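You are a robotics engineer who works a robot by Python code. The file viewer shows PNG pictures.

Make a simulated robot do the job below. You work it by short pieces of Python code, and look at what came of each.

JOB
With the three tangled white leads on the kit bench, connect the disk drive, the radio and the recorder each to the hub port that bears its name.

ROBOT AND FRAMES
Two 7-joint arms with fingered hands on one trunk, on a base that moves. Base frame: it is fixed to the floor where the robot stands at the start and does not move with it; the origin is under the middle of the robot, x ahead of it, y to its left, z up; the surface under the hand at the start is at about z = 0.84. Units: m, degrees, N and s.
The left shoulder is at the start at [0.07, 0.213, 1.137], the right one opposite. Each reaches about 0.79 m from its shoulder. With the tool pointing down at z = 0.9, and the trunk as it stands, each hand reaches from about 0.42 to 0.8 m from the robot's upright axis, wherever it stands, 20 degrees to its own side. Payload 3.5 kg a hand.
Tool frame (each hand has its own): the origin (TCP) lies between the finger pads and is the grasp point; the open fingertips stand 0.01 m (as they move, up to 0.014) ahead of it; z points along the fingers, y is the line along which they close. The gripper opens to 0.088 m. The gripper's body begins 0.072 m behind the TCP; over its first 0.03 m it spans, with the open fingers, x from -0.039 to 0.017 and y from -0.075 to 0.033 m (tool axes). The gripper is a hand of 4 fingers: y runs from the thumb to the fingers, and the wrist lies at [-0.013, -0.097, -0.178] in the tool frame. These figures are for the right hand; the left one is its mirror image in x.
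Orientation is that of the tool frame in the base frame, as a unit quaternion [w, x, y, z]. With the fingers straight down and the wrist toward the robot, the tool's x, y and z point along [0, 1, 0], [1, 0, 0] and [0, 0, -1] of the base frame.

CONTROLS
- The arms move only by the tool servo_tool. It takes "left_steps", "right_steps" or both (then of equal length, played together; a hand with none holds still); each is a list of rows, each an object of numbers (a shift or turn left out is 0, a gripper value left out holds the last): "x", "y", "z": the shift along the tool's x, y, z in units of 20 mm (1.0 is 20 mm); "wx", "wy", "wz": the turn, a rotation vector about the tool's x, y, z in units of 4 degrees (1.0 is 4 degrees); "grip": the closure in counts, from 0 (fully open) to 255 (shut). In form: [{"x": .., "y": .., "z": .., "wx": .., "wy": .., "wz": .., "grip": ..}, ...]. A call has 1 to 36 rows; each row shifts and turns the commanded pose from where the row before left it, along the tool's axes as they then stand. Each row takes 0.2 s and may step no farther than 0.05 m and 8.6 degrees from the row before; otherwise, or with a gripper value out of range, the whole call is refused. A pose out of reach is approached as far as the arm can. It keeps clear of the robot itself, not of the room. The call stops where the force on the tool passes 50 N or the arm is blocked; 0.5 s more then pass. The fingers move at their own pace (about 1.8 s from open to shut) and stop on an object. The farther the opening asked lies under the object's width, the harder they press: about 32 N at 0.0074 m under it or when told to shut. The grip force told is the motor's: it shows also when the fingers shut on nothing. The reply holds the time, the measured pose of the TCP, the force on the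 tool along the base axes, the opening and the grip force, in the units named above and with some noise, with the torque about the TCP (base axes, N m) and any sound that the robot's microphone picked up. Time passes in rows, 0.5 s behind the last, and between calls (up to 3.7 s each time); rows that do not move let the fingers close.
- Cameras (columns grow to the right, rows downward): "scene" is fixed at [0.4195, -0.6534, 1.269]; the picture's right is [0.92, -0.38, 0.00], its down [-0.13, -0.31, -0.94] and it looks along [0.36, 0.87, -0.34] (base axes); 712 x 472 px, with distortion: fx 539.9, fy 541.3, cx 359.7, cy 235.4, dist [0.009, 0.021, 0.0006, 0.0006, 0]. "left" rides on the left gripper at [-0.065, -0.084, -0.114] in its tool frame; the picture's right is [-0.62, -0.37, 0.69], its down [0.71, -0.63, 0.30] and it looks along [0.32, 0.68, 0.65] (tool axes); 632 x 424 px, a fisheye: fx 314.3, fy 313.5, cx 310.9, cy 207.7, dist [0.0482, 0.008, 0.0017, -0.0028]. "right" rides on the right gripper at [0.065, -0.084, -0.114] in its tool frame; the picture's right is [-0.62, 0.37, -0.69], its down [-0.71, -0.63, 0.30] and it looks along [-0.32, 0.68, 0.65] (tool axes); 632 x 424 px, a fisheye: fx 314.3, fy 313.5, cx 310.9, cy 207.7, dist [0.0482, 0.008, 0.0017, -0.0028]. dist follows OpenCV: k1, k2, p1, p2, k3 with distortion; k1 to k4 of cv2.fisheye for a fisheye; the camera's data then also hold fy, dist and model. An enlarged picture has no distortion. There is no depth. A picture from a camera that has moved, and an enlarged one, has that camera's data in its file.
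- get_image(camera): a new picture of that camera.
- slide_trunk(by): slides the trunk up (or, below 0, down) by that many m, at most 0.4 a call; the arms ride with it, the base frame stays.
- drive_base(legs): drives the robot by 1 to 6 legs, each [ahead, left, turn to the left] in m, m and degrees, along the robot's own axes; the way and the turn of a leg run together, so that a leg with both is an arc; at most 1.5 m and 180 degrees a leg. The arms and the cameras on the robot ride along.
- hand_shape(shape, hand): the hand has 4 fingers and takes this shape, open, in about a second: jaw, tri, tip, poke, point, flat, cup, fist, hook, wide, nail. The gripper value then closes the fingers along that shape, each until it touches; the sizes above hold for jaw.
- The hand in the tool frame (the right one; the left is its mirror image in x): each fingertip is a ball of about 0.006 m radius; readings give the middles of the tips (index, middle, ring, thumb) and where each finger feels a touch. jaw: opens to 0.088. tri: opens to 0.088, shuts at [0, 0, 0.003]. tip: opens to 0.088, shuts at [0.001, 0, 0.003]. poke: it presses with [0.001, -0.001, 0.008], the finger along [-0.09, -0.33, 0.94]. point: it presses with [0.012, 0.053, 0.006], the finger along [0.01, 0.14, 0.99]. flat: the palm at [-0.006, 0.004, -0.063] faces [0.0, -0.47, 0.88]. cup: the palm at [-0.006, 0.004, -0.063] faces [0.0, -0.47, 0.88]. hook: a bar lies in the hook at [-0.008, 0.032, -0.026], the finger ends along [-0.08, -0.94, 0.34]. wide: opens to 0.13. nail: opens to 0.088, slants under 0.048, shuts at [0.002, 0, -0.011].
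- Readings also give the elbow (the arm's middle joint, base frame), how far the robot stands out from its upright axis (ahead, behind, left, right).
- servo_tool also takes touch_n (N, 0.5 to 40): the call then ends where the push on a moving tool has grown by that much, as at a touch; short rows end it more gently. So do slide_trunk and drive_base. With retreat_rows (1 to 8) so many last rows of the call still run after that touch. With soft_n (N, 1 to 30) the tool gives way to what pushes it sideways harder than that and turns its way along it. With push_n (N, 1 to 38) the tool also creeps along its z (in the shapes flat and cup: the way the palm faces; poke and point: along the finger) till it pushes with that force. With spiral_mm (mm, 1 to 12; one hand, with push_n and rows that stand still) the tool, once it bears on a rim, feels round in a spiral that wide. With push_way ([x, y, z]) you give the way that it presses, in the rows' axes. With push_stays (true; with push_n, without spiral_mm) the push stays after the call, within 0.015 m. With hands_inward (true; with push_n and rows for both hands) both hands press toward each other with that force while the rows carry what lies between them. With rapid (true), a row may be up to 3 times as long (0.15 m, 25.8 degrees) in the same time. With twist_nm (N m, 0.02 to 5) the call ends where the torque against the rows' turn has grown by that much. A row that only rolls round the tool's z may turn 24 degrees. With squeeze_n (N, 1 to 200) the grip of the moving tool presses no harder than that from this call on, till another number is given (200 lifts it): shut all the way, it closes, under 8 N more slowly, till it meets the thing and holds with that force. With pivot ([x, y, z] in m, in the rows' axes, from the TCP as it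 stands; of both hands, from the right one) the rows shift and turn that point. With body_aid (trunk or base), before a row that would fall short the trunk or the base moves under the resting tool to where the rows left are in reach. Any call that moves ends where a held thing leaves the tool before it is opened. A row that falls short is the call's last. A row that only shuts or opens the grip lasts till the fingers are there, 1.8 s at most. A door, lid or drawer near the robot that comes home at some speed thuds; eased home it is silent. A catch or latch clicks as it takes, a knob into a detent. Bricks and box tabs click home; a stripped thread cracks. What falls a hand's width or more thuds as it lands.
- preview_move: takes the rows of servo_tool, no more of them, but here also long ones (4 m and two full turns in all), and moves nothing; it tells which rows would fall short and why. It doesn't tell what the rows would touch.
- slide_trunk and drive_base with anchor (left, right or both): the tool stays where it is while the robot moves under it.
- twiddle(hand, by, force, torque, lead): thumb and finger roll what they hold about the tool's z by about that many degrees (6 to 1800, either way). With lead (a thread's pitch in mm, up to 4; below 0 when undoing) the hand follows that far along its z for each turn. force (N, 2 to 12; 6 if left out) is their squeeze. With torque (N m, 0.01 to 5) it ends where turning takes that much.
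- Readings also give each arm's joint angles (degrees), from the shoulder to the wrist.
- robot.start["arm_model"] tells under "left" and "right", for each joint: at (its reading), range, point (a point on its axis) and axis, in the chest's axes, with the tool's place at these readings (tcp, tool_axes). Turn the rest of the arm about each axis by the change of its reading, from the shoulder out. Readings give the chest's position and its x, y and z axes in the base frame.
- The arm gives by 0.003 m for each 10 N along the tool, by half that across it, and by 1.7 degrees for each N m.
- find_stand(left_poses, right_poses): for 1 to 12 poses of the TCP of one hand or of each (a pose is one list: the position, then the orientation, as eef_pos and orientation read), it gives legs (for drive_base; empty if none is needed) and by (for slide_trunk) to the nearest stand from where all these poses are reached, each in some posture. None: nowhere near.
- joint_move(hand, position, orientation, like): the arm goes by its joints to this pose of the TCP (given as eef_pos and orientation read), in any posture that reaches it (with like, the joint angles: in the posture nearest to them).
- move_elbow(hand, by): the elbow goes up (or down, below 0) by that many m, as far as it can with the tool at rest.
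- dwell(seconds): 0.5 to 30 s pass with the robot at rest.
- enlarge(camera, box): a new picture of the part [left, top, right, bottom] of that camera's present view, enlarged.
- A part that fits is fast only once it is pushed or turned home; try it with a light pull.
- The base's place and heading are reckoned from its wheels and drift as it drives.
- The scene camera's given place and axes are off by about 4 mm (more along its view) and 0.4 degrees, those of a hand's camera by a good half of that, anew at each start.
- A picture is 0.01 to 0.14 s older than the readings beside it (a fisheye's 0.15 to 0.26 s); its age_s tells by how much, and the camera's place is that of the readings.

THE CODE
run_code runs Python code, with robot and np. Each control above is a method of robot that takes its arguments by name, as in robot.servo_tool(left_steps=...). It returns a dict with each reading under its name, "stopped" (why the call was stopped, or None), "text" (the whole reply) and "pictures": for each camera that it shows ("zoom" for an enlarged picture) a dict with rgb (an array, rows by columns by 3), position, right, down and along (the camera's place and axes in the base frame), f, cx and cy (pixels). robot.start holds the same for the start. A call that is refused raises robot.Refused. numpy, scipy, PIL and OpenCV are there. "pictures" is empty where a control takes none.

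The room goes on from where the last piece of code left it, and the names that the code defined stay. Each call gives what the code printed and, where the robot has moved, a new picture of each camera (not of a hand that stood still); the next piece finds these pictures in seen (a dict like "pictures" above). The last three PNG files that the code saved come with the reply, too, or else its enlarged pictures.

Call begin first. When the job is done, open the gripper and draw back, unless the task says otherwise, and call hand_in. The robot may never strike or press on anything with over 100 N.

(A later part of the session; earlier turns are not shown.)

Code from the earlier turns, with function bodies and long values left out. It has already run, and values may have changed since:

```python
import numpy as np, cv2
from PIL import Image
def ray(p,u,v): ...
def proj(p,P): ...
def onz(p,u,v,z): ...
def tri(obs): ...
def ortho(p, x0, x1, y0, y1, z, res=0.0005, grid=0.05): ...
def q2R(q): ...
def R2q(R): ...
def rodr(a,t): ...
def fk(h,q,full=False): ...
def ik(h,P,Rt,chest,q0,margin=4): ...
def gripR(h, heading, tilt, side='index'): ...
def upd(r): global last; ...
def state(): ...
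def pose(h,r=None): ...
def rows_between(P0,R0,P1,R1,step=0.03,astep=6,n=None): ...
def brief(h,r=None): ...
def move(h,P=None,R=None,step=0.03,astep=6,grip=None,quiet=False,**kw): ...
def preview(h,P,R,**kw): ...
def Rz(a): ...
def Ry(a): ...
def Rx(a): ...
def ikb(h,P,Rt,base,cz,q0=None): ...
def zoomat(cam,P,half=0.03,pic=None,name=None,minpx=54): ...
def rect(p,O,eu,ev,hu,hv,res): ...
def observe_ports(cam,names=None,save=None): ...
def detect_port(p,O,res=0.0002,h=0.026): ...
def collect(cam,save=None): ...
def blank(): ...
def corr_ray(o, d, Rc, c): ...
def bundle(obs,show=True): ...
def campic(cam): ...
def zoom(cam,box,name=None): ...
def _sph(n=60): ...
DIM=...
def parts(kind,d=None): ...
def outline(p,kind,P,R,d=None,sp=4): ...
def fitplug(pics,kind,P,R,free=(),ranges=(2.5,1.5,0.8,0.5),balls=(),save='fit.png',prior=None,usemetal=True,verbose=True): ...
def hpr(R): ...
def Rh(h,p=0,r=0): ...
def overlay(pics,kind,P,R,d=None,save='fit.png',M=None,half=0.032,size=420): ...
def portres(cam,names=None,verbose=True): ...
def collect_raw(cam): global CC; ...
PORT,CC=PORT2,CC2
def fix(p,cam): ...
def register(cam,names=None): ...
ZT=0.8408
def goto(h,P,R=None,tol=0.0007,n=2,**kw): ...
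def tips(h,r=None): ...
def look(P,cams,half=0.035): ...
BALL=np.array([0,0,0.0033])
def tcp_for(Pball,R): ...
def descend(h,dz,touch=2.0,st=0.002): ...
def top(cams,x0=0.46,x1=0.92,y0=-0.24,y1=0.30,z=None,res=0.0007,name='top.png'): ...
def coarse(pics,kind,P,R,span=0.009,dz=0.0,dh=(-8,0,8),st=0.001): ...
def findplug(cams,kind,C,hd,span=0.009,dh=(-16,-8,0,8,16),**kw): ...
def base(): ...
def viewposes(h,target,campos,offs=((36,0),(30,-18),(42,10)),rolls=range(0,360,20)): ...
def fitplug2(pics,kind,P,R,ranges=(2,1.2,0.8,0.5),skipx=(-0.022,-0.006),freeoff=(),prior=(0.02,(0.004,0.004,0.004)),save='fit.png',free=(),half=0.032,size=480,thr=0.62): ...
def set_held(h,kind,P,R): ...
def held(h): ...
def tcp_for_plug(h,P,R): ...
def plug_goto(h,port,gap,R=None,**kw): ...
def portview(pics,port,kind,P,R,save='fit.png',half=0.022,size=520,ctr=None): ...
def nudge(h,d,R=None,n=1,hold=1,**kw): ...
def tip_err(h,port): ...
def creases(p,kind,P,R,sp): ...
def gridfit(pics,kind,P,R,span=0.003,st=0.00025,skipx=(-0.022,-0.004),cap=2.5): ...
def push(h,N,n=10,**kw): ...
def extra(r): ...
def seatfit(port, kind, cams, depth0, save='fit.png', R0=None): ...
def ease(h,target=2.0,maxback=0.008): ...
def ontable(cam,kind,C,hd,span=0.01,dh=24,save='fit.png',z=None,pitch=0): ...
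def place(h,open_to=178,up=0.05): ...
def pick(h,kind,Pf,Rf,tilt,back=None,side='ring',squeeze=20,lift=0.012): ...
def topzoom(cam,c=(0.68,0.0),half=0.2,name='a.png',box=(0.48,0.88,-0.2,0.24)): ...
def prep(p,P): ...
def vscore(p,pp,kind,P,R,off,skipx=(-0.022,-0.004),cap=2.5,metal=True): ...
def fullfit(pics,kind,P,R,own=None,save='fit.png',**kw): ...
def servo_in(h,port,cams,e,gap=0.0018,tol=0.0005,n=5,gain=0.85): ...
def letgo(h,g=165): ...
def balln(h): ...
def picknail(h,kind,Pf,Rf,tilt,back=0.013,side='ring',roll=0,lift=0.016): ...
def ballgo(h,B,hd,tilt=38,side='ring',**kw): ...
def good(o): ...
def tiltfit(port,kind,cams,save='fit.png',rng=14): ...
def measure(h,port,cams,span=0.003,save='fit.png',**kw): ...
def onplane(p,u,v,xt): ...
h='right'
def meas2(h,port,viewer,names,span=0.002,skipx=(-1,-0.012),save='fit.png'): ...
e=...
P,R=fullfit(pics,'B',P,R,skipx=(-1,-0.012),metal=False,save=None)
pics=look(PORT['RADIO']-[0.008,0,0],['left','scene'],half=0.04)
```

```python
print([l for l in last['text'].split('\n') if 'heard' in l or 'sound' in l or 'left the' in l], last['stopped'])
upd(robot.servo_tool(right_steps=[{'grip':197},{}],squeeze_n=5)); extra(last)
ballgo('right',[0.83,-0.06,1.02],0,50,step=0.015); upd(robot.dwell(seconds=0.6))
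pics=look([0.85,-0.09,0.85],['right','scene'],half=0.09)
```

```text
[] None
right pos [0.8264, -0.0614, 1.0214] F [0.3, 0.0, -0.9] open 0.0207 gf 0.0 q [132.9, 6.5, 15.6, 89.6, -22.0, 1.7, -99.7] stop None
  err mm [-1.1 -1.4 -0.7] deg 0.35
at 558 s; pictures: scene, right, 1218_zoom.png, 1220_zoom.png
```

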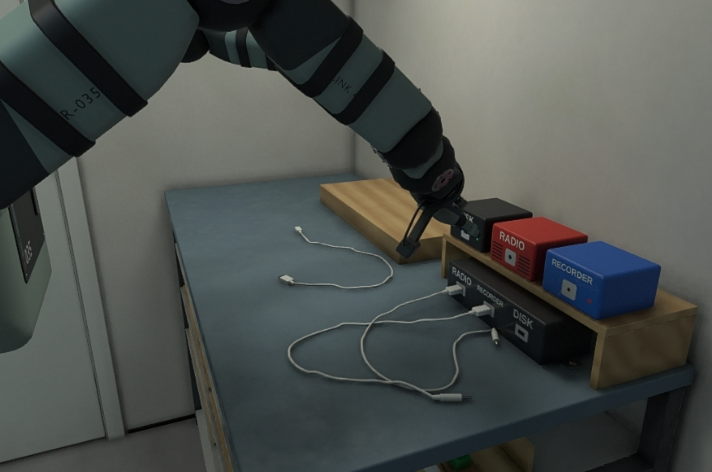

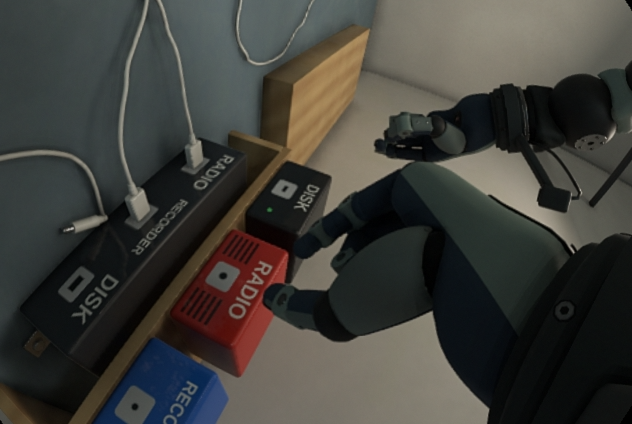

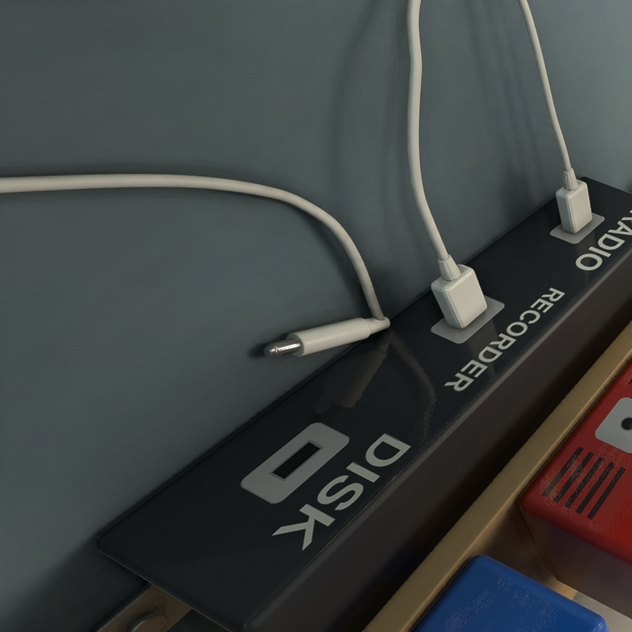

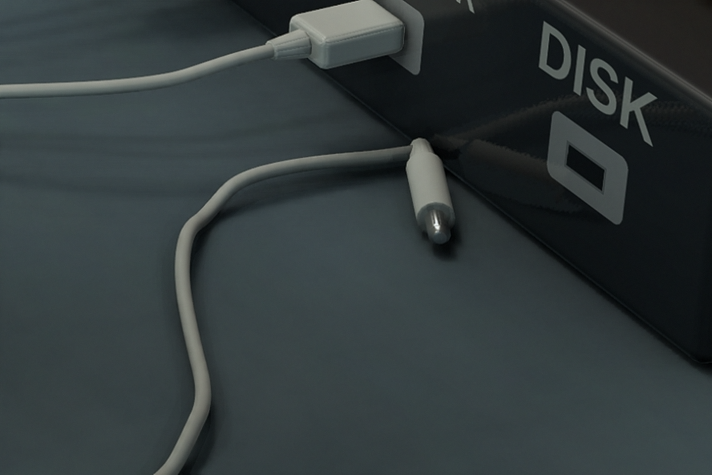

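```python
pr,ps=pics
tip,r1=tri([(pr,267,351),(ps,441,238)]); tail,r2=tri([(pr,386,323),(ps,420,146)]); print(tip,r1,tail,r2)
for uv in [(400,153),(340,160),(280,168),(240,181),(205,215),(186,240),(182,280),(195,350),(200,410),(170,465)]:
    print(np.round(onz(ps,*uv,ZT+0.002),3))
for uv in [(378,310),(355,255),(320,215),(280,193),(220,183),(100,183),(10,185)]:
    print('r',np.round(onz(pr,*uv,ZT+0.002),3))
```

```text
[ 0.8734 -0.0904  0.8449] [0.6, 0.6] [ 0.8952 -0.0518  0.8458] [0.2, 0.2]
[ 0.892 -0.048  0.843]
[ 0.876 -0.045  0.843]
[ 0.859 -0.043  0.843]
[ 0.846 -0.045  0.843]
[ 0.829 -0.055  0.843]
[ 0.818 -0.064  0.843]
[ 0.808 -0.079  0.843]
[ 0.794 -0.106  0.843]
[ 0.782 -0.127  0.843]
[ 0.765 -0.143  0.843]
r [ 0.889 -0.051  0.843]
r [ 0.86  -0.048  0.843]
r [ 0.837 -0.051  0.843]
r [ 0.824 -0.059  0.843]
r [ 0.813 -0.071  0.843]
r [ 0.8   -0.093  0.843]
r [ 0.793 -0.106  0.843]
at 558 s; pictures: none, as the robot has not moved
```

```python
ballgo('right',[0.76,-0.10,1.02],-30,20,step=0.02); upd(robot.dwell(seconds=0.6))
top(['right','scene'],x0=0.5,x1=0.92,y0=-0.24,y1=0.2,res=0.0006)
```

```text
right pos [0.7589, -0.0974, 1.0242] F [-0.2, -0.1, -0.9] open 0.0207 gf 0.0 q [143.7, 8.7, 21.4, 98.0, 0.3, -11.7, -60.5] stop None
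  err mm [-0.1  2.   1.1] deg 0.26
at 561 s; pictures: scene, right, top.png
```

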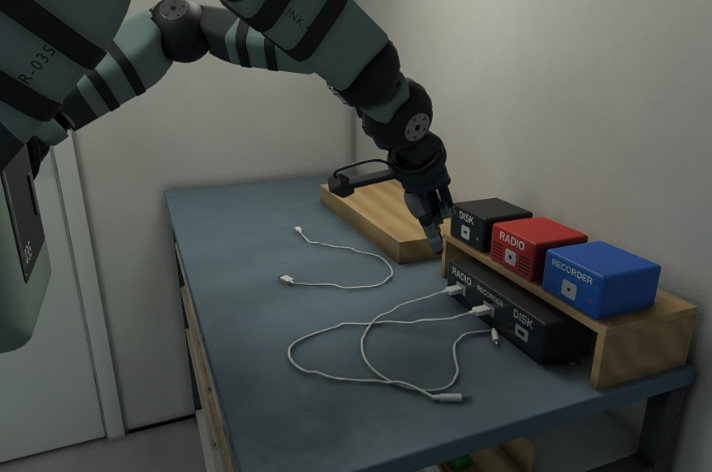

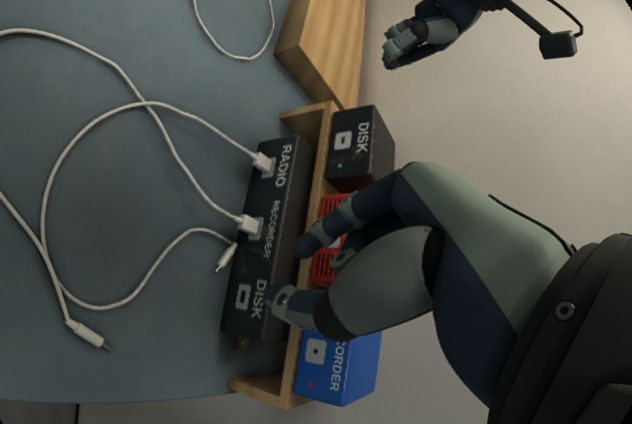

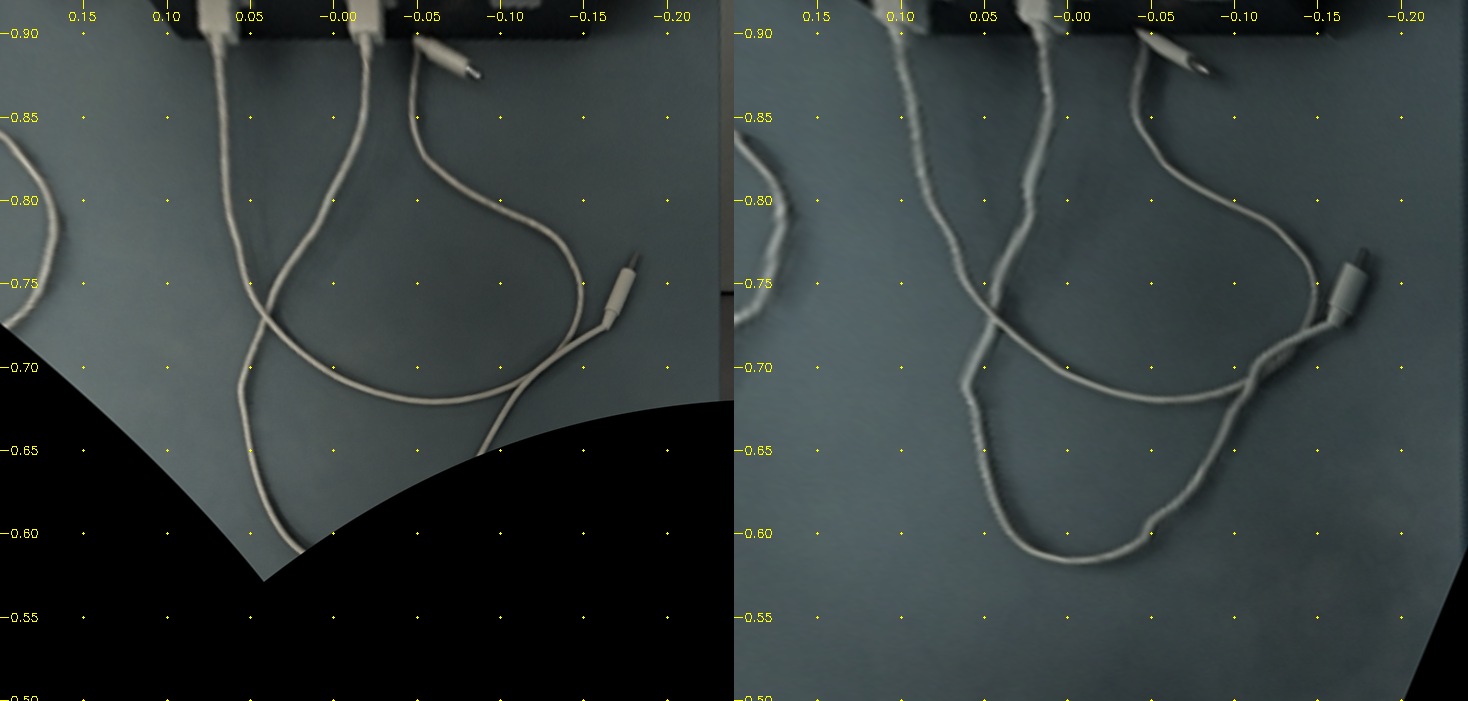

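```python
upd(robot.hand_shape(shape='nail',hand='right')); upd(robot.servo_tool(right_steps=[{'grip':197},{}]))
ballgo('right',[0.735,-0.168,0.905],-22,42,step=0.02); upd(robot.dwell(seconds=0.6))
PJ,RJ=ontable('right','J',[0.746,-0.172],-22)
z=look([0.705,-0.125,ZT+0.003],['right','scene'],half=0.05)
print(DIM['J'])
```

```text
right pos [0.7432, -0.1695, 0.8968] F [-0.2, 0.6, -1.1] open 0.0202 gf 0.1 q [129.0, 13.6, 8.3, 113.1, -16.9, 27.9, -96.1] stop None
  err mm [ 0.2  1.7 -0.9] deg 0.28
centre [ 0.745  -0.1727  0.8456] heading -23.0 score 0.96
{'L': 26.2, 'W': 9.5, 'r': 1, 'Lc': 11, 'r0': 3.6, 'r1': 2.3, 'Lm': 13.3, 'Wm': 3.5}
at 567 s; pictures: scene, right, fit.png
```

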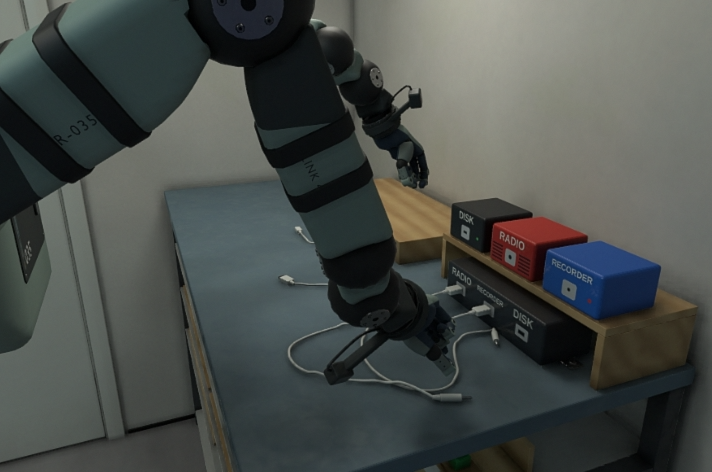

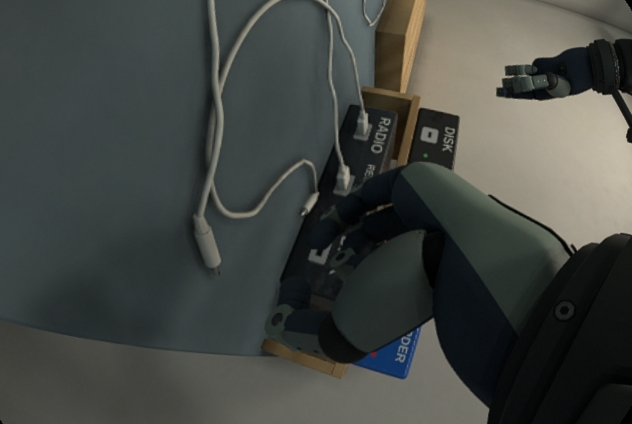

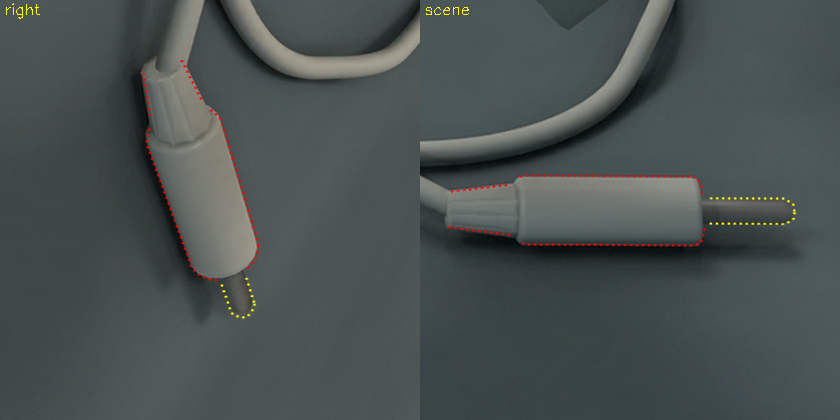

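```python
z=look([0.705,-0.128,ZT+0.003],['right','scene'],half=0.045)
```

```text
at 567 s; pictures: 1241_zoom.png, 1243_zoom.png
```

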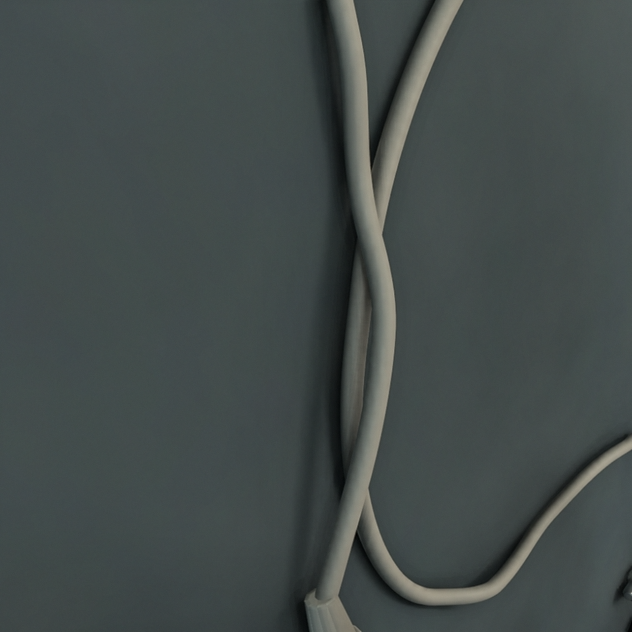

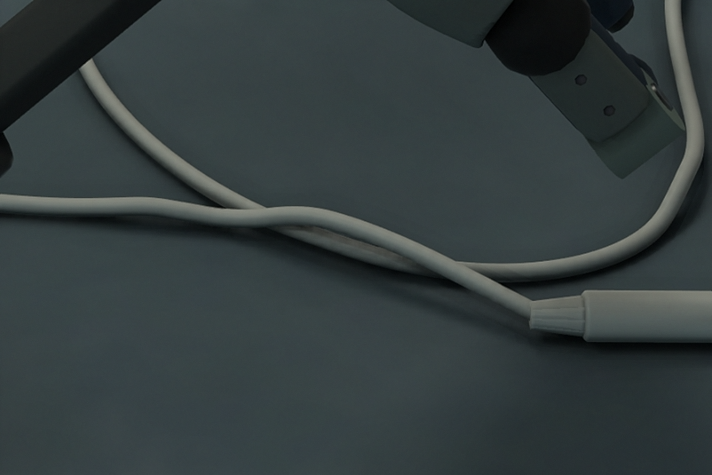

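```python
def pickr(h,kind,Pf,Rf,tilt,back,squeeze=5,lat=0.0,z0=None,lift=0.005,hd=None,viewer=None):
    hd=hpr(Rf)[0] if hd is None else hd; z0=ZT if z0 is None else z0
    Rg=gripR(h,hd,tilt,'ring'); C=Pf-Rf[:,0]*back+Rf[:,1]*lat; C[2]=z0+0.006+0.010
    ball=balln(h) if last[h+'_shape']=='nail' else BALL
    goto(h,C-Rg@ball,Rg,step=0.01,tol=0.0009)
    r=descend(h,0.015,touch=1.5,st=0.0015); upd(robot.dwell(seconds=0.5)); T=tips(h)[[0,3]]
    print(' touch',last.get(h+'_touch'),' tips in plug frame mm',np.round((T-Pf)@Rf*1000,1))
    if not r['stopped'] or T[:,2].mean()>z0+0.0085: print('NOT ON THE BENCH'); return False
    P,R=pose(h); dn=[float(a) for a in R.T@np.array([0,0,-1.])]
    r=upd(robot.servo_tool(**{h+'_steps':[{},{'grip':255},{},{},{}]},squeeze_n=squeeze,push_n=1.5,push_way=dn)); brief(h); extra(r); fing(h)
    set_held(h,kind,Pf,Rf)
    P,R=pose(h); move(h,P+[0,0,lift],step=0.002); extra(last); upd(robot.dwell(seconds=0.6)); fing(h)
    return True
def fing(h):
    f=np.array(last[h+'_fingertips'])*1000; t=last.get(h+'_touch')
    print('   gf',last[h+'_grasp_force'],'open',last[h+'_opening'],'index',f[0],'thumb',f[3],'touch',None if t is None else [None if a is None else np.round(np.array(a)*1000,1).tolist() for a in t],'F',last.get(h+'_mean force',last[h+'_wrist_force']))
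h='right'
upd(robot.hand_shape(shape='tip',hand='right')); upd(robot.servo_tool(right_steps=[{'grip':215},{},{}])); fing(h)
ok=pickr(h,'J',PJ,RJ,40,0.031,squeeze=6,lat=-0.001)
overlay(look(held(h)[0]-RJ[:,0]*0.018,[h,'scene'],half=0.045),'J',*held(h),half=0.04,size=640)
```

```text
gf 0.0 open 0.0151 index [ 1.4 12.4  2.7] thumb [  0.1 -14.    3.3] touch None F [-0.08, 0.07, 0.26]
right pos [0.7263, -0.1654, 0.8604] F [0.3, 0.5, 0.4] open 0.0146 gf 0.1 q [123.7, 13.9, 9.1, 114.1, -17.6, 32.5, -97.4] stop None
  err mm [0.1 0.4 1.1] deg 0.31
right pos [0.727, -0.1646, 0.8514] F [-0.2, -0.6, 0.9] open 0.0147 gf 0.2 q [121.7, 13.6, 9.1, 112.9, -18.4, 33.2, -97.9] stop stopped in row 10 (right hand): the force on the tool changed by as much as was asked; the commanded pose now lies on the row's line, as far along as the tool got
 touch None  tips in plug frame mm [[-31.2  13.4   3.8]
 [-30.8 -13.6   3.3]]
right pos [0.7266, -0.1646, 0.8519] F [-0.5, -0.2, 0.8] open 0.0 gf 2.9 q [121.7, 13.7, 9.0, 113.0, -18.4, 33.2, -98.0] stop None
   gf 2.9 open 0.0 index [0.6 5.7 4.2] thumb [-1.8 -6.7  3.2] touch [[0.7, 2.3, 5.6], None, None, [-0.4, -2.5, 6.2]] F [-0.12, 0.25, 1.36]
right pos [0.7271, -0.1656, 0.8535] F [-0.2, -0.1, 0.8] open 0.0 gf 3.3 q [122.6, 13.8, 8.9, 113.6, -18.2, 33.0, -97.8] stop None
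  err mm [ 0.5 -1.  -3.4] deg 0.0
   gf 3.1 open 0.0 index [1.5 3.3 3.5] thumb [ 0.6 -2.9  2.2] touch None F [-0.02, 0.08, 0.4]
at 580 s; pictures: scene, right, fit.png
```

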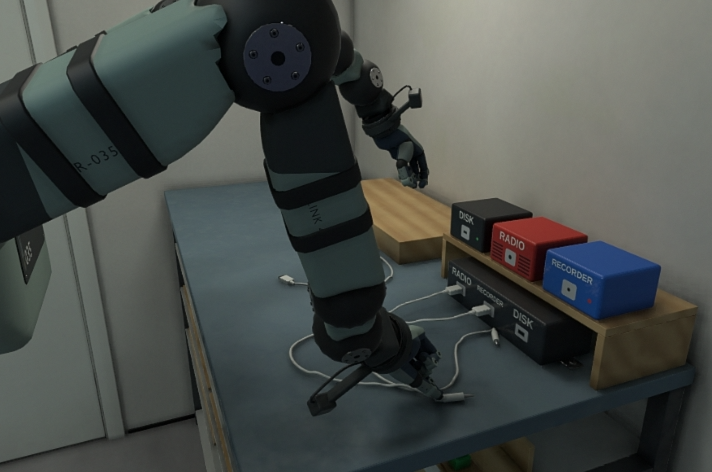

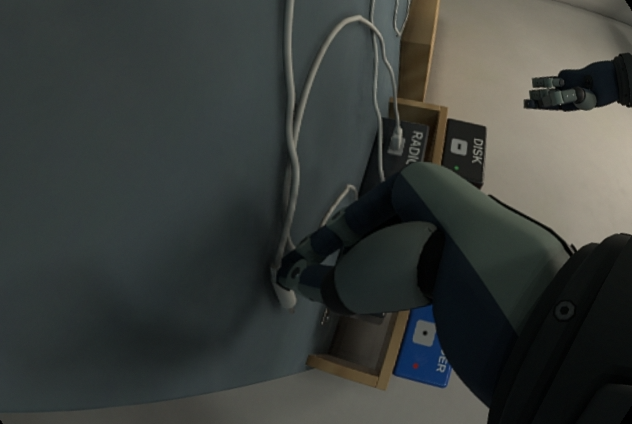

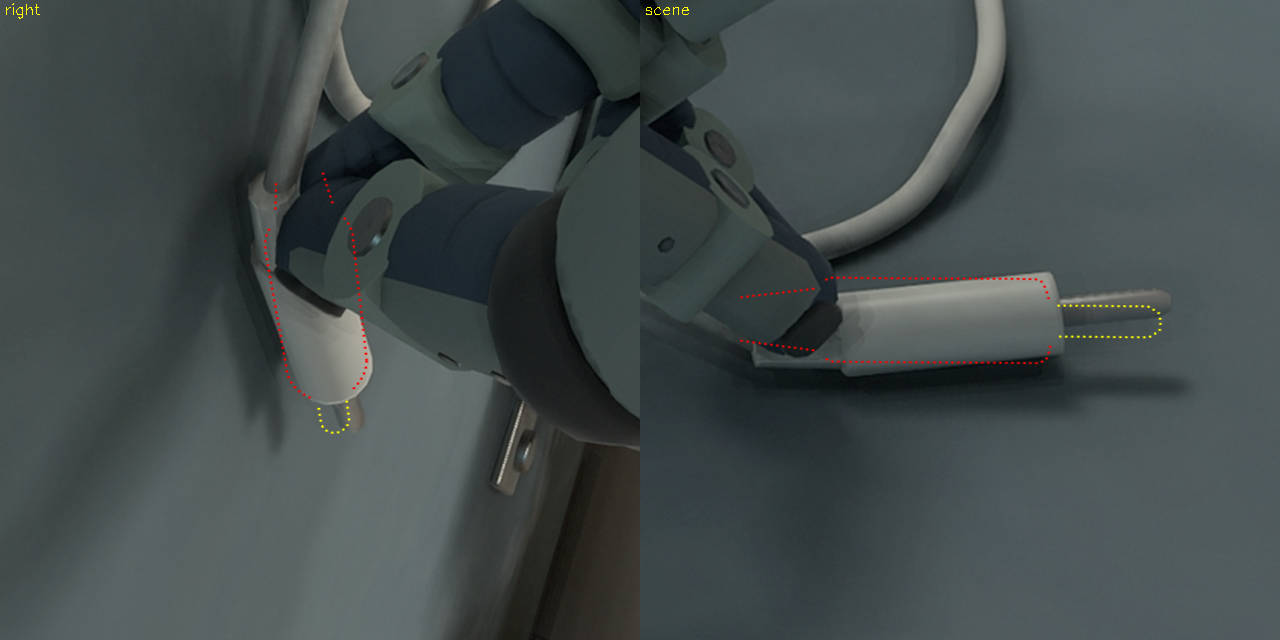

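```python
P,R=pose(h); move(h,P+[0,0,0.004],step=0.002,quiet=True)
upd(robot.servo_tool(right_steps=[{'grip':210},{}]))
ballgo('right',[0.738,-0.168,0.90],-22,50,step=0.01); upd(robot.dwell(seconds=0.6))
PJ,RJ=ontable('right','J',[0.746,-0.172],-22)
P,R=pose(h); cam=P+R@np.array([0.065,-0.084,-0.114]); print('cam',cam)
z=zoomat('scene',cam,0.05); z['rgb'].shape
im=z['rgb'].copy()
for dz in (0,-0.01,-0.02,-0.03):
    u,v=proj(z,cam+[0,0,dz])[0]; cv2.circle(im,(int(u),int(v)),3,(255,0,0),-1)
Image.fromarray(im).save('cam.png')
```

```text
right pos [0.7357, -0.1668, 0.9012] F [0.5, -0.3, 0.0] open 0.0139 gf 0.1 q [128.3, 13.1, 7.7, 118.4, -20.6, 39.9, -104.5] stop None
  err mm [ 0.   0.3 -0.9] deg 0.37
centre [ 0.7465 -0.1752  0.8456] heading -21.0 score 0.93
cam [ 0.5839 -0.1979  0.9251]
at 584 s; pictures: scene, right, fit.png, cam.png
```

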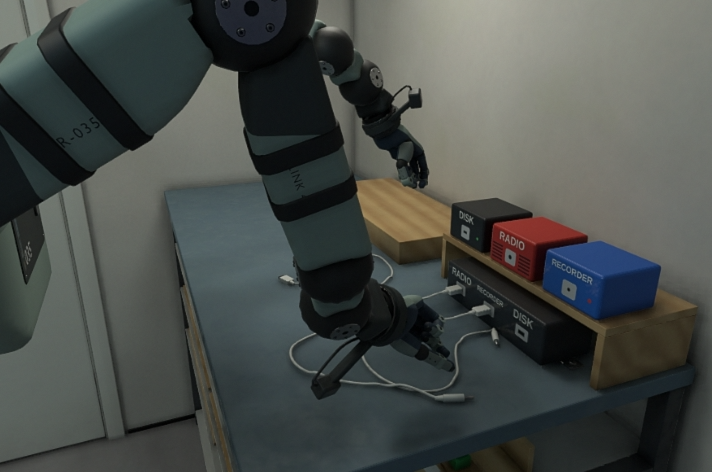

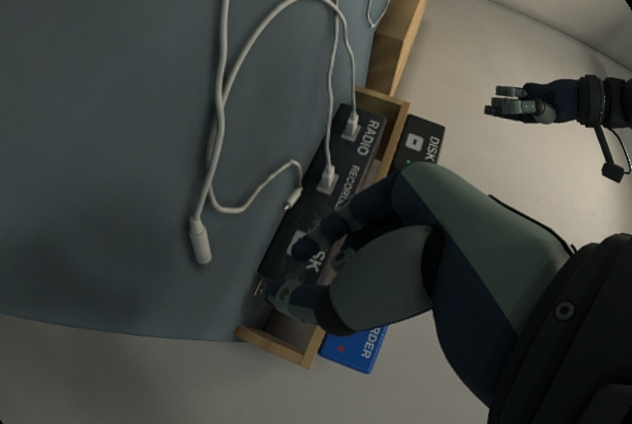

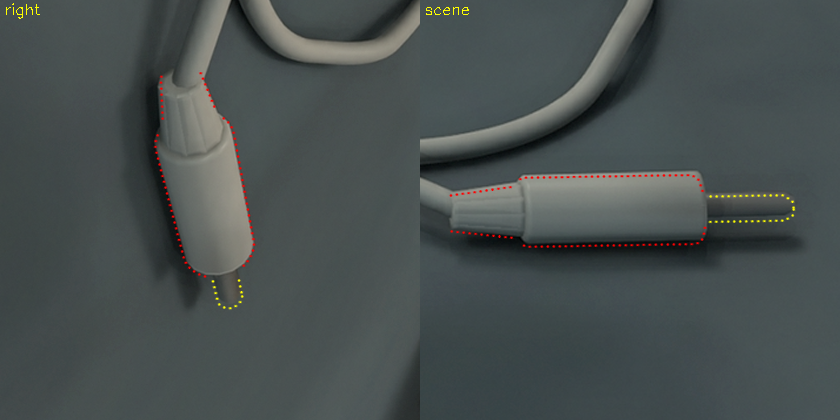

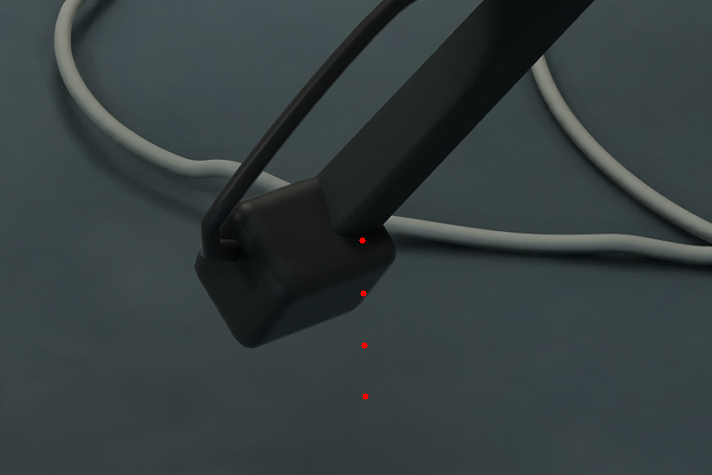

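```python
upd(robot.servo_tool(right_steps=[{'grip':203},{}]))
ok=pickr(h,'J',PJ,RJ,53,0.016,squeeze=5,lat=0.0005,lift=0.007)
overlay(look(held(h)[0]-RJ[:,0]*0.014,[h,'scene'],half=0.045),'J',*held(h),half=0.04,size=640)
```

```text
right pos [0.7428, -0.1753, 0.8574] F [0.7, 0.6, -0.1] open 0.0176 gf 0.0 q [118.0, 12.8, 5.0, 112.8, -30.9, 44.2, -114.0] stop None
  err mm [ 1.3 -2.5 -1.4] deg 0.3
right pos [0.7422, -0.1735, 0.8491] F [0.2, 0.1, 0.5] open 0.0175 gf 0.0 q [115.7, 13.3, 5.6, 111.5, -31.4, 44.7, -115.4] stop stopped in row 10 (right hand): the force on the tool changed by as much as was asked; the commanded pose now lies on the row's line, as far along as the tool got
 touch None  tips in plug frame mm [[-15.9  15.4   1.9]
 [-15.  -16.    1.9]]
right pos [0.7422, -0.1748, 0.849] F [-0.3, 1.2, 2.6] open 0.0017 gf 5.5 q [115.7, 13.4, 5.5, 111.5, -31.7, 44.7, -115.5] stop None
   gf 5.5 open 0.0017 index [0.4 8.7 4.3] thumb [ 0.2 -8.5  3.2] touch [[2.5, 7.6, 7.4], None, None, [0.0, -2.0, 3.7]] F [0.39, 0.39, 2.08]
right pos [0.7431, -0.1748, 0.8559] F [0.1, -0.1, -0.1] open 0.0 gf 2.7 q [117.3, 13.4, 5.5, 112.6, -30.9, 44.3, -114.8] stop None
  err mm [ 0.9  0.  -0.1] deg 0.29
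   gf 3.0 open 0.0 index [0.4 8.7 4.3] thumb [ 0.2 -8.5  3.2] touch [[2.5, 5.1, 5.0], None, None, [1.1, -4.1, 4.0]] F [0.26, 0.26, -0.24]
at 594 s; pictures: scene, right, fit.png
```

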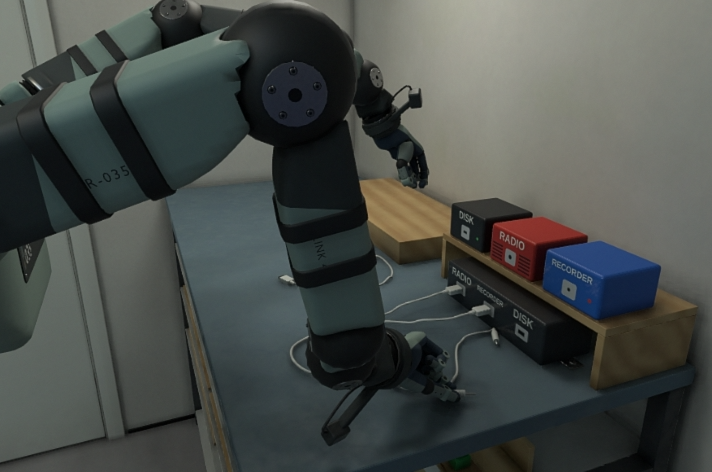

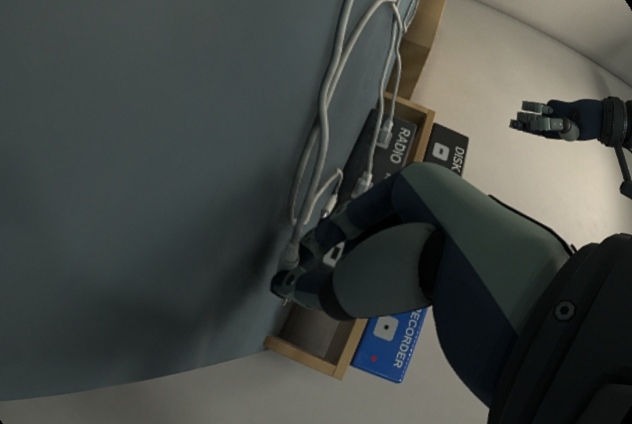

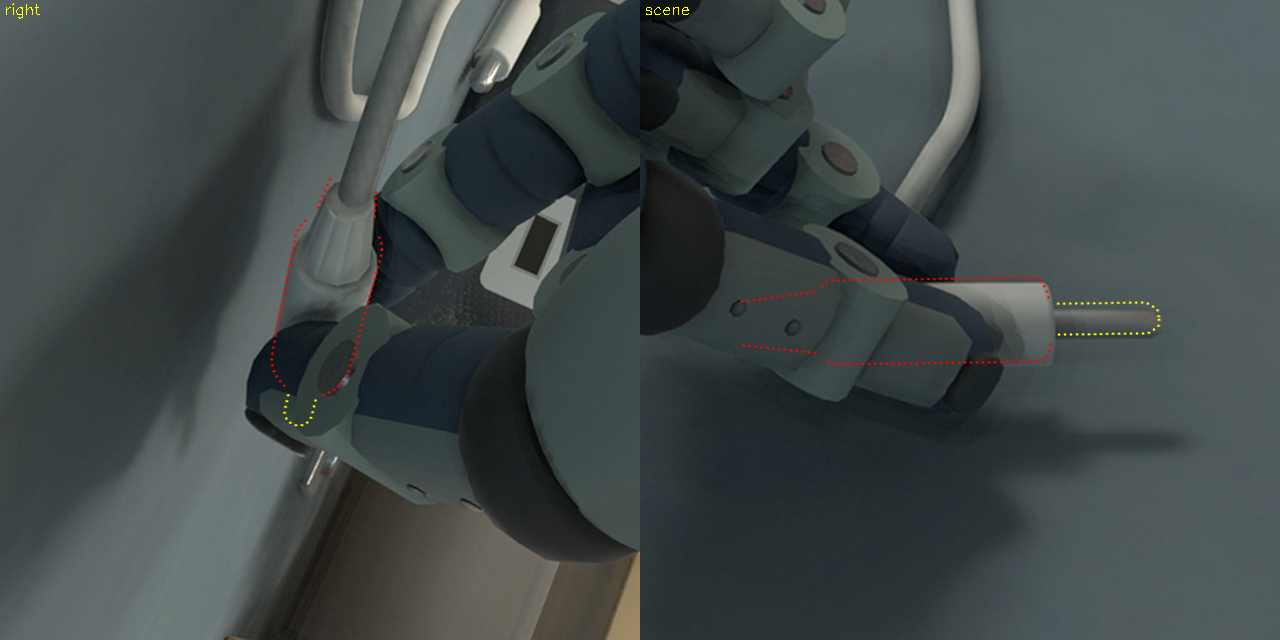

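```python
cands=[]
for cp in ([0.81,-0.05,1.15],[0.80,-0.06,1.16],[0.80,-0.04,1.17]):
  for o in viewposes('left',[0.92,-0.156,0.95],cp,offs=((36,0),(42,0)),rolls=range(0,360,15)):
    if o[2][6]>-100: print(cp,np.round(o[0],3),np.round(o[2]),o[3:6],np.round(o[6],3)); cands.append((cp,o))
```

```text
[0.81, -0.05, 1.15] [ 0.84  -0.035  0.998] [115.  -2.  55.  57.  49. -14.  35.] (36, 0, 0) [0.747 0.014 1.171]
[0.81, -0.05, 1.15] [ 0.861 -0.027  1.005] [115.  -2.  50.  54.  42. -15.  22.] (36, 0, 15) [0.759 0.023 1.173]
[0.81, -0.05, 1.15] [ 0.882 -0.023  1.014] [114.  -3.  45.  49.  35. -17.   9.] (36, 0, 30) [0.773 0.03  1.177]
[0.81, -0.05, 1.15] [ 0.79  -0.146  1.029] [115. -19.  51.  37.  47. -52. 128.] (36, 0, 270) [ 0.737 -0.061  1.205]
[0.81, -0.05, 1.15] [ 0.786 -0.127  1.017] [111. -19.  65.  30.  69. -37.  94.] (36, 0, 285) [ 0.73  -0.05   1.196]
[0.81, -0.05, 1.15] [ 0.787 -0.106  1.007] [111. -12.  70.  42.  69. -26.  82.] (36, 0, 300) [ 0.727 -0.038  1.187]
[0.81, -0.05, 1.15] [ 0.794 -0.085  0.999] [112.  -7.  67.  50.  65. -21.  73.] (36, 0, 315) [ 0.727 -0.025  1.18 ]
[0.81, -0.05, 1.15] [ 0.806 -0.066  0.995] [113.  -4.  63.  55.  61. -18.  61.] (36, 0, 330) [ 0.73  -0.011  1.175]
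[0.81, -0.05, 1.15] [ 0.821 -0.049  0.995] [114.  -3.  59.  57.  55. -16.  49.] (36, 0, 345) [0.737 0.002 1.172]
[0.81, -0.05, 1.15] [ 0.886 -0.008  1.021] [116.  -5.  42.  49.  38. -15.   8.] (42, 0, 0) [0.769 0.026 1.182]
[0.81, -0.05, 1.15] [ 0.773 -0.142  1.03 ] [117. -19.  48.  37.  45. -60. 127.] (42, 0, 240) [ 0.741 -0.056  1.21 ]
[0.81, -0.05, 1.15] [ 0.771 -0.119  1.016] [114. -19.  54.  35.  63. -51.  98.] (42, 0, 255) [ 0.734 -0.047  1.202]
[0.81, -0.05, 1.15] [ 0.774 -0.096  1.005] [112. -16.  62.  36.  72. -37.  77.] (42, 0, 270) [ 0.73  -0.037  1.194]
[0.81, -0.05, 1.15] [ 0.783 -0.072  0.998] [113. -11.  62.  46.  69. -29.  67.] (42, 0, 285) [ 0.73  -0.025  1.188]
[0.81, -0.05, 1.15] [ 0.798 -0.05   0.995] [115.  -8.  59.  51.  65. -24.  57.] (42, 0, 300) [ 0.733 -0.012  1.183]
[0.81, -0.05, 1.15] [ 0.817 -0.032  0.995] [116.  -6.  55.  54.  59. -20.  45.] (42, 0, 315) [ 0.738 -0.     1.179]
[0.81, -0.05, 1.15] [ 0.839 -0.018  1.   ] [116.  -5.  51.  54.  53. -17.  33.] (42, 0, 330) [0.747 0.011 1.178]
[0.81, -0.05, 1.15] [ 0.863 -0.01   1.009] [116.  -4.  47.  53.  46. -15.  21.] (42, 0, 345) [0.757 0.019 1.179]
[0.8, -0.06, 1.16] [ 0.811 -0.054  1.005] [116.  -5.  59.  58.  59. -15.  53.] (36, 0, 0) [ 0.724 -0.013  1.183]
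[0.8, -0.06, 1.16] [ 0.829 -0.039  1.008] [117.  -4.  55.  59.  54. -14.  40.] (36, 0, 15) [ 0.733 -0.001  1.183]
[0.8, -0.06, 1.16] [ 0.848 -0.029  1.015] [118.  -3.  51.  57.  47. -13.  26.] (36, 0, 30) [0.745 0.009 1.185]
[0.8, -0.06, 1.16] [ 0.869 -0.025  1.025] [117.  -4.  46.  53.  40. -15.  13.] (36, 0, 45) [0.757 0.016 1.189]
[0.8, -0.06, 1.16] [ 0.889 -0.026  1.037] [116.  -6.  41.  47.  32. -18.   0.] (36, 0, 60) [0.771 0.02  1.195]
[0.8, -0.06, 1.16] [ 0.781 -0.135  1.025] [117. -19.  55.  40.  57. -44. 112.] (36, 0, 300) [ 0.72  -0.067  1.206]
[0.8, -0.06, 1.16] [ 0.781 -0.114  1.015] [112. -16.  69.  39.  72. -27.  86.] (36, 0, 315) [ 0.716 -0.055  1.198]
[0.8, -0.06, 1.16] [ 0.786 -0.092  1.008] [114. -10.  67.  49.  68. -22.  77.] (36, 0, 330) [ 0.715 -0.041  1.191]
[0.8, -0.06, 1.16] [ 0.796 -0.072  1.005] [115.  -7.  63.  55.  64. -18.  66.] (36, 0, 345) [ 0.718 -0.027  1.186]
[0.8, -0.06, 1.16] [ 0.846 -0.014  1.019] [119.  -6.  48.  56.  52. -14.  26.] (42, 0, 0) [0.741 0.004 1.191]
[0.8, -0.06, 1.16] [ 0.87 -0.01  1.03] [119.  -6.  44.  53.  44. -13.  14.] (42, 0, 15) [0.752 0.011 1.194]
[0.8, -0.06, 1.16] [ 0.892 -0.012  1.044] [118.  -7.  39.  49.  36. -14.   1.] (42, 0, 30) [0.764 0.016 1.199]
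[0.8, -0.06, 1.16] [ 0.765 -0.131  1.026] [121. -19.  46.  45.  45. -56. 122.] (42, 0, 270) [ 0.725 -0.065  1.213]
[0.8, -0.06, 1.16] [ 0.766 -0.107  1.015] [116. -19.  56.  38.  69. -44.  88.] (42, 0, 285) [ 0.72  -0.055  1.206]
[0.8, -0.06, 1.16] [ 0.773 -0.083  1.008] [115. -15.  62.  43.  73. -31.  72.] (42, 0, 300) [ 0.718 -0.043  1.199]
[0.8, -0.06, 1.16] [ 0.786 -0.06   1.005] [116. -11.  60.  50.  69. -25.  62.] (42, 0, 315) [ 0.72  -0.03   1.194]
[0.8, -0.06, 1.16] [ 0.803 -0.04   1.006] [118.  -8.  56.  55.  64. -21.  51.] (42, 0, 330) [ 0.724 -0.018  1.191]
[0.8, -0.06, 1.16] [ 0.823 -0.024  1.01 ] [119.  -7.  52.  56.  59. -17.  39.] (42, 0, 345) [ 0.732 -0.006  1.19 ]
[0.8, -0.04, 1.17] [ 0.83  -0.025  1.018] [118.   1.  56.  62.  51. -15.  36.] (36, 0, 0) [0.737 0.024 1.191]
[0.8, -0.04, 1.17] [ 0.85  -0.017  1.024] [118.   1.  51.  59.  44. -15.  22.] (36, 0, 15) [0.749 0.033 1.193]
[0.8, -0.04, 1.17] [ 0.871 -0.013  1.034] [118.  -0.  47.  55.  37. -16.   9.] (36, 0, 30) [0.762 0.04  1.197]
[0.8, -0.04, 1.17] [ 0.891 -0.015  1.046] [117.  -2.  42.  48.  28. -20.  -3.] (36, 0, 45) [0.776 0.043 1.203]
[0.8, -0.04, 1.17] [ 0.78  -0.136  1.049] [115. -19.  61.  32.  63. -48. 114.] (36, 0, 270) [ 0.727 -0.051  1.225]
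[0.8, -0.04, 1.17] [ 0.776 -0.117  1.037] [113. -15.  74.  35.  74. -31.  92.] (36, 0, 285) [ 0.72  -0.041  1.216]
[0.8, -0.04, 1.17] [ 0.777 -0.096  1.027] [114.  -8.  72.  49.  71. -25.  85.] (36, 0, 300) [ 0.717 -0.028  1.208]
[0.8, -0.04, 1.17] [ 0.784 -0.075  1.019] [115.  -4.  68.  56.  66. -22.  75.] (36, 0, 315) [ 0.717 -0.015  1.201]
[0.8, -0.04, 1.17] [ 0.795 -0.056  1.015] [116.  -1.  64.  61.  62. -19.  63.] (36, 0, 330) [ 0.72  -0.001  1.195]
[0.8, -0.04, 1.17] [ 0.811 -0.039  1.015] [117.   0.  60.  62.  57. -16.  50.] (36, 0, 345) [0.727 0.012 1.192]
[0.8, -0.04, 1.17] [0.876 0.002 1.041] [120.  -2.  44.  55.  39. -14.   8.] (42, 0, 0) [0.759 0.036 1.203]
[0.8, -0.04, 1.17] [ 0.898 -0.002  1.055] [119.  -3.  40.  49.  30. -16.  -4.] (42, 0, 15) [0.771 0.039 1.208]
[0.8, -0.04, 1.17] [ 0.763 -0.132  1.05 ] [117. -19.  55.  33.  61. -58. 114.] (42, 0, 240) [ 0.731 -0.046  1.23 ]
[0.8, -0.04, 1.17] [ 0.76  -0.109  1.036] [115. -18.  63.  32.  75. -46.  88.] (42, 0, 255) [ 0.724 -0.037  1.222]
[0.8, -0.04, 1.17] [ 0.764 -0.085  1.025] [115. -11.  67.  43.  75. -34.  78.] (42, 0, 270) [ 0.72  -0.027  1.215]
[0.8, -0.04, 1.17] [ 0.773 -0.062  1.018] [117.  -7.  64.  52.  71. -29.  69.] (42, 0, 285) [ 0.72  -0.015  1.208]
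[0.8, -0.04, 1.17] [ 0.788 -0.04   1.015] [118.  -4.  61.  57.  66. -24.  58.] (42, 0, 300) [ 0.723 -0.002  1.203]
[0.8, -0.04, 1.17] [ 0.807 -0.022  1.015] [119.  -3.  56.  59.  61. -20.  46.] (42, 0, 315) [0.728 0.01  1.2  ]
[0.8, -0.04, 1.17] [ 0.829 -0.008  1.02 ] [120.  -2.  52.  60.  54. -17.  34.] (42, 0, 330) [0.737 0.021 1.199]
[0.8, -0.04, 1.17] [0.853 0.    1.029] [120.  -1.  48.  58.  47. -15.  21.] (42, 0, 345) [0.747 0.03  1.2  ]
at 594 s; pictures: none, as the robot has not moved
```

```python
o=viewposes('left',[0.92,-0.156,0.95],[0.80,-0.04,1.17],offs=((36,0),),rolls=(15,))[0]; VL2=o[:2]
move('left',*VL2,step=0.015); extra(last); upd(robot.dwell(seconds=0.5)); fing('right')
register('left',['RADIO','REC'])
```

```text
left pos [0.8522, -0.0179, 1.0251] F [-0.2, -0.2, 0.0] open 0.0206 gf 0.0 q [119.7, 2.0, 51.0, 61.8, 43.6, -13.9, 23.2] stop None
  err mm [ 2.2 -1.4  0.8] deg 0.34
   gf 2.4 open 0.0 index [0.4 8.7 4.3] thumb [ 0.2 -8.5  3.2] touch [[2.1, 5.2, 5.5], None, None, [1.6, -4.0, 4.3]] F [0.17, 0.43, -0.02]
reg left ['RADIO', 'REC'] [-0.57  0.01 -0.67] [ 0.02 -0.02  0.09] max res 0.06
at 597 s; pictures: scene, left, 1287_zoom.png, 1288_zoom.png
```

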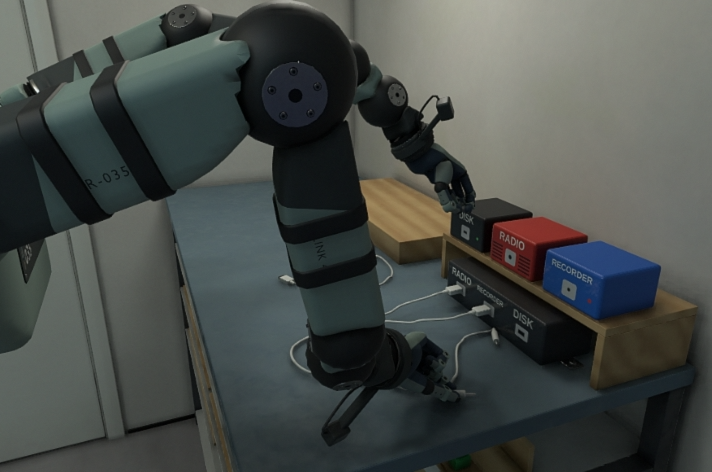

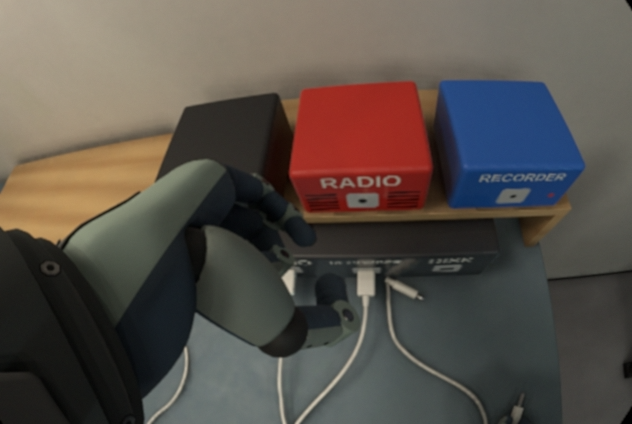

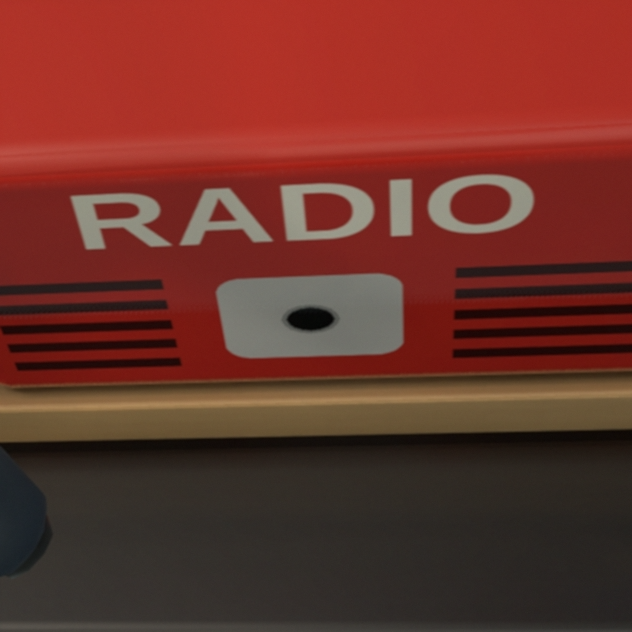

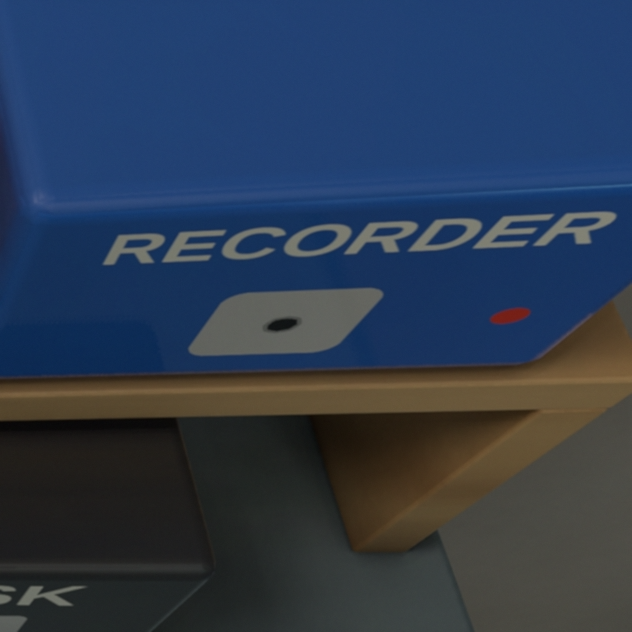

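```python
r=ballgo(h,[0.79,-0.168,0.90],-10,53,step=0.008,astep=3); fing(h)
if not r['stopped']: r=ballgo(h,[0.86,-0.158,0.950],0,53,step=0.008,astep=3); fing(h)
if not r['stopped']: r=ballgo(h,[0.888,-0.156,0.955],0,53,step=0.005); upd(robot.dwell(seconds=0.5)); fing(h)
register('left',['RADIO','REC'])
P,R=held(h); pics=look(P,['left','scene','right'],half=0.04)
P,R=fullfit(pics[:2],'J',P,R,skipx=(-1,-0.010)); set_held(h,'J',P,R)
portview(pics,'REC','J',P,R,half=0.035,ctr=P); print(np.round(tip_err(h,'REC')*1000,1))
```

```text
right pos [0.7853, -0.1662, 0.9043] F [-0.2, 0.5, -0.9] open 0.0 gf 2.8 q [122.6, 13.3, 2.9, 103.5, -34.1, 25.7, -114.8] stop None
  err mm [-2.1  1.3  2.3] deg 0.57
   gf 2.8 open 0.0 index [0.4 8.7 4.3] thumb [ 0.2 -8.5  3.2] touch [[1.4, 4.2, 4.9], None, None, [0.5, -4.1, 3.9]] F [-0.2, 0.5, -0.9]
right pos [0.8584, -0.1582, 0.9499] F [0.0, -0.6, 0.3] open 0.0 gf 3.2 q [119.7, 12.7, 3.7, 79.5, -37.3, 2.0, -108.0] stop None
  err mm [ 1.  -0.2 -2.1] deg 0.26
   gf 3.2 open 0.0 index [0.4 8.7 4.3] thumb [ 0.2 -8.5  3.2] touch [[2.0, 5.1, 4.8], None, None, [0.6, -3.7, 4.3]] F [0.0, -0.6, 0.3]
right pos [0.8869, -0.1563, 0.9578] F [-0.1, -0.2, -0.4] open 0.0 gf 2.9 q [116.1, 12.1, 5.3, 69.2, -36.9, -3.6, -104.1] stop None
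  err mm [ 1.5 -0.3  0.8] deg 0.32
   gf 3.5 open 0.0 index [0.4 8.7 4.3] thumb [ 0.2 -8.5  3.2] touch [[2.0, 5.7, 4.7], None, None, [0.8, -3.7, 4.0]] F [-0.12, -0.03, 0.19]
reg left ['RADIO'] [-0.11  0.18  0.02] [-0.02 -0.02  0.  ] max res 0.0
P [ 0.905  -0.1558  0.9528] hpr [-0.9 -0.3 -0.2] score 0.57
[-11.    0.1  -0.2]
at 605 s; pictures: scene, right, fit.png
```

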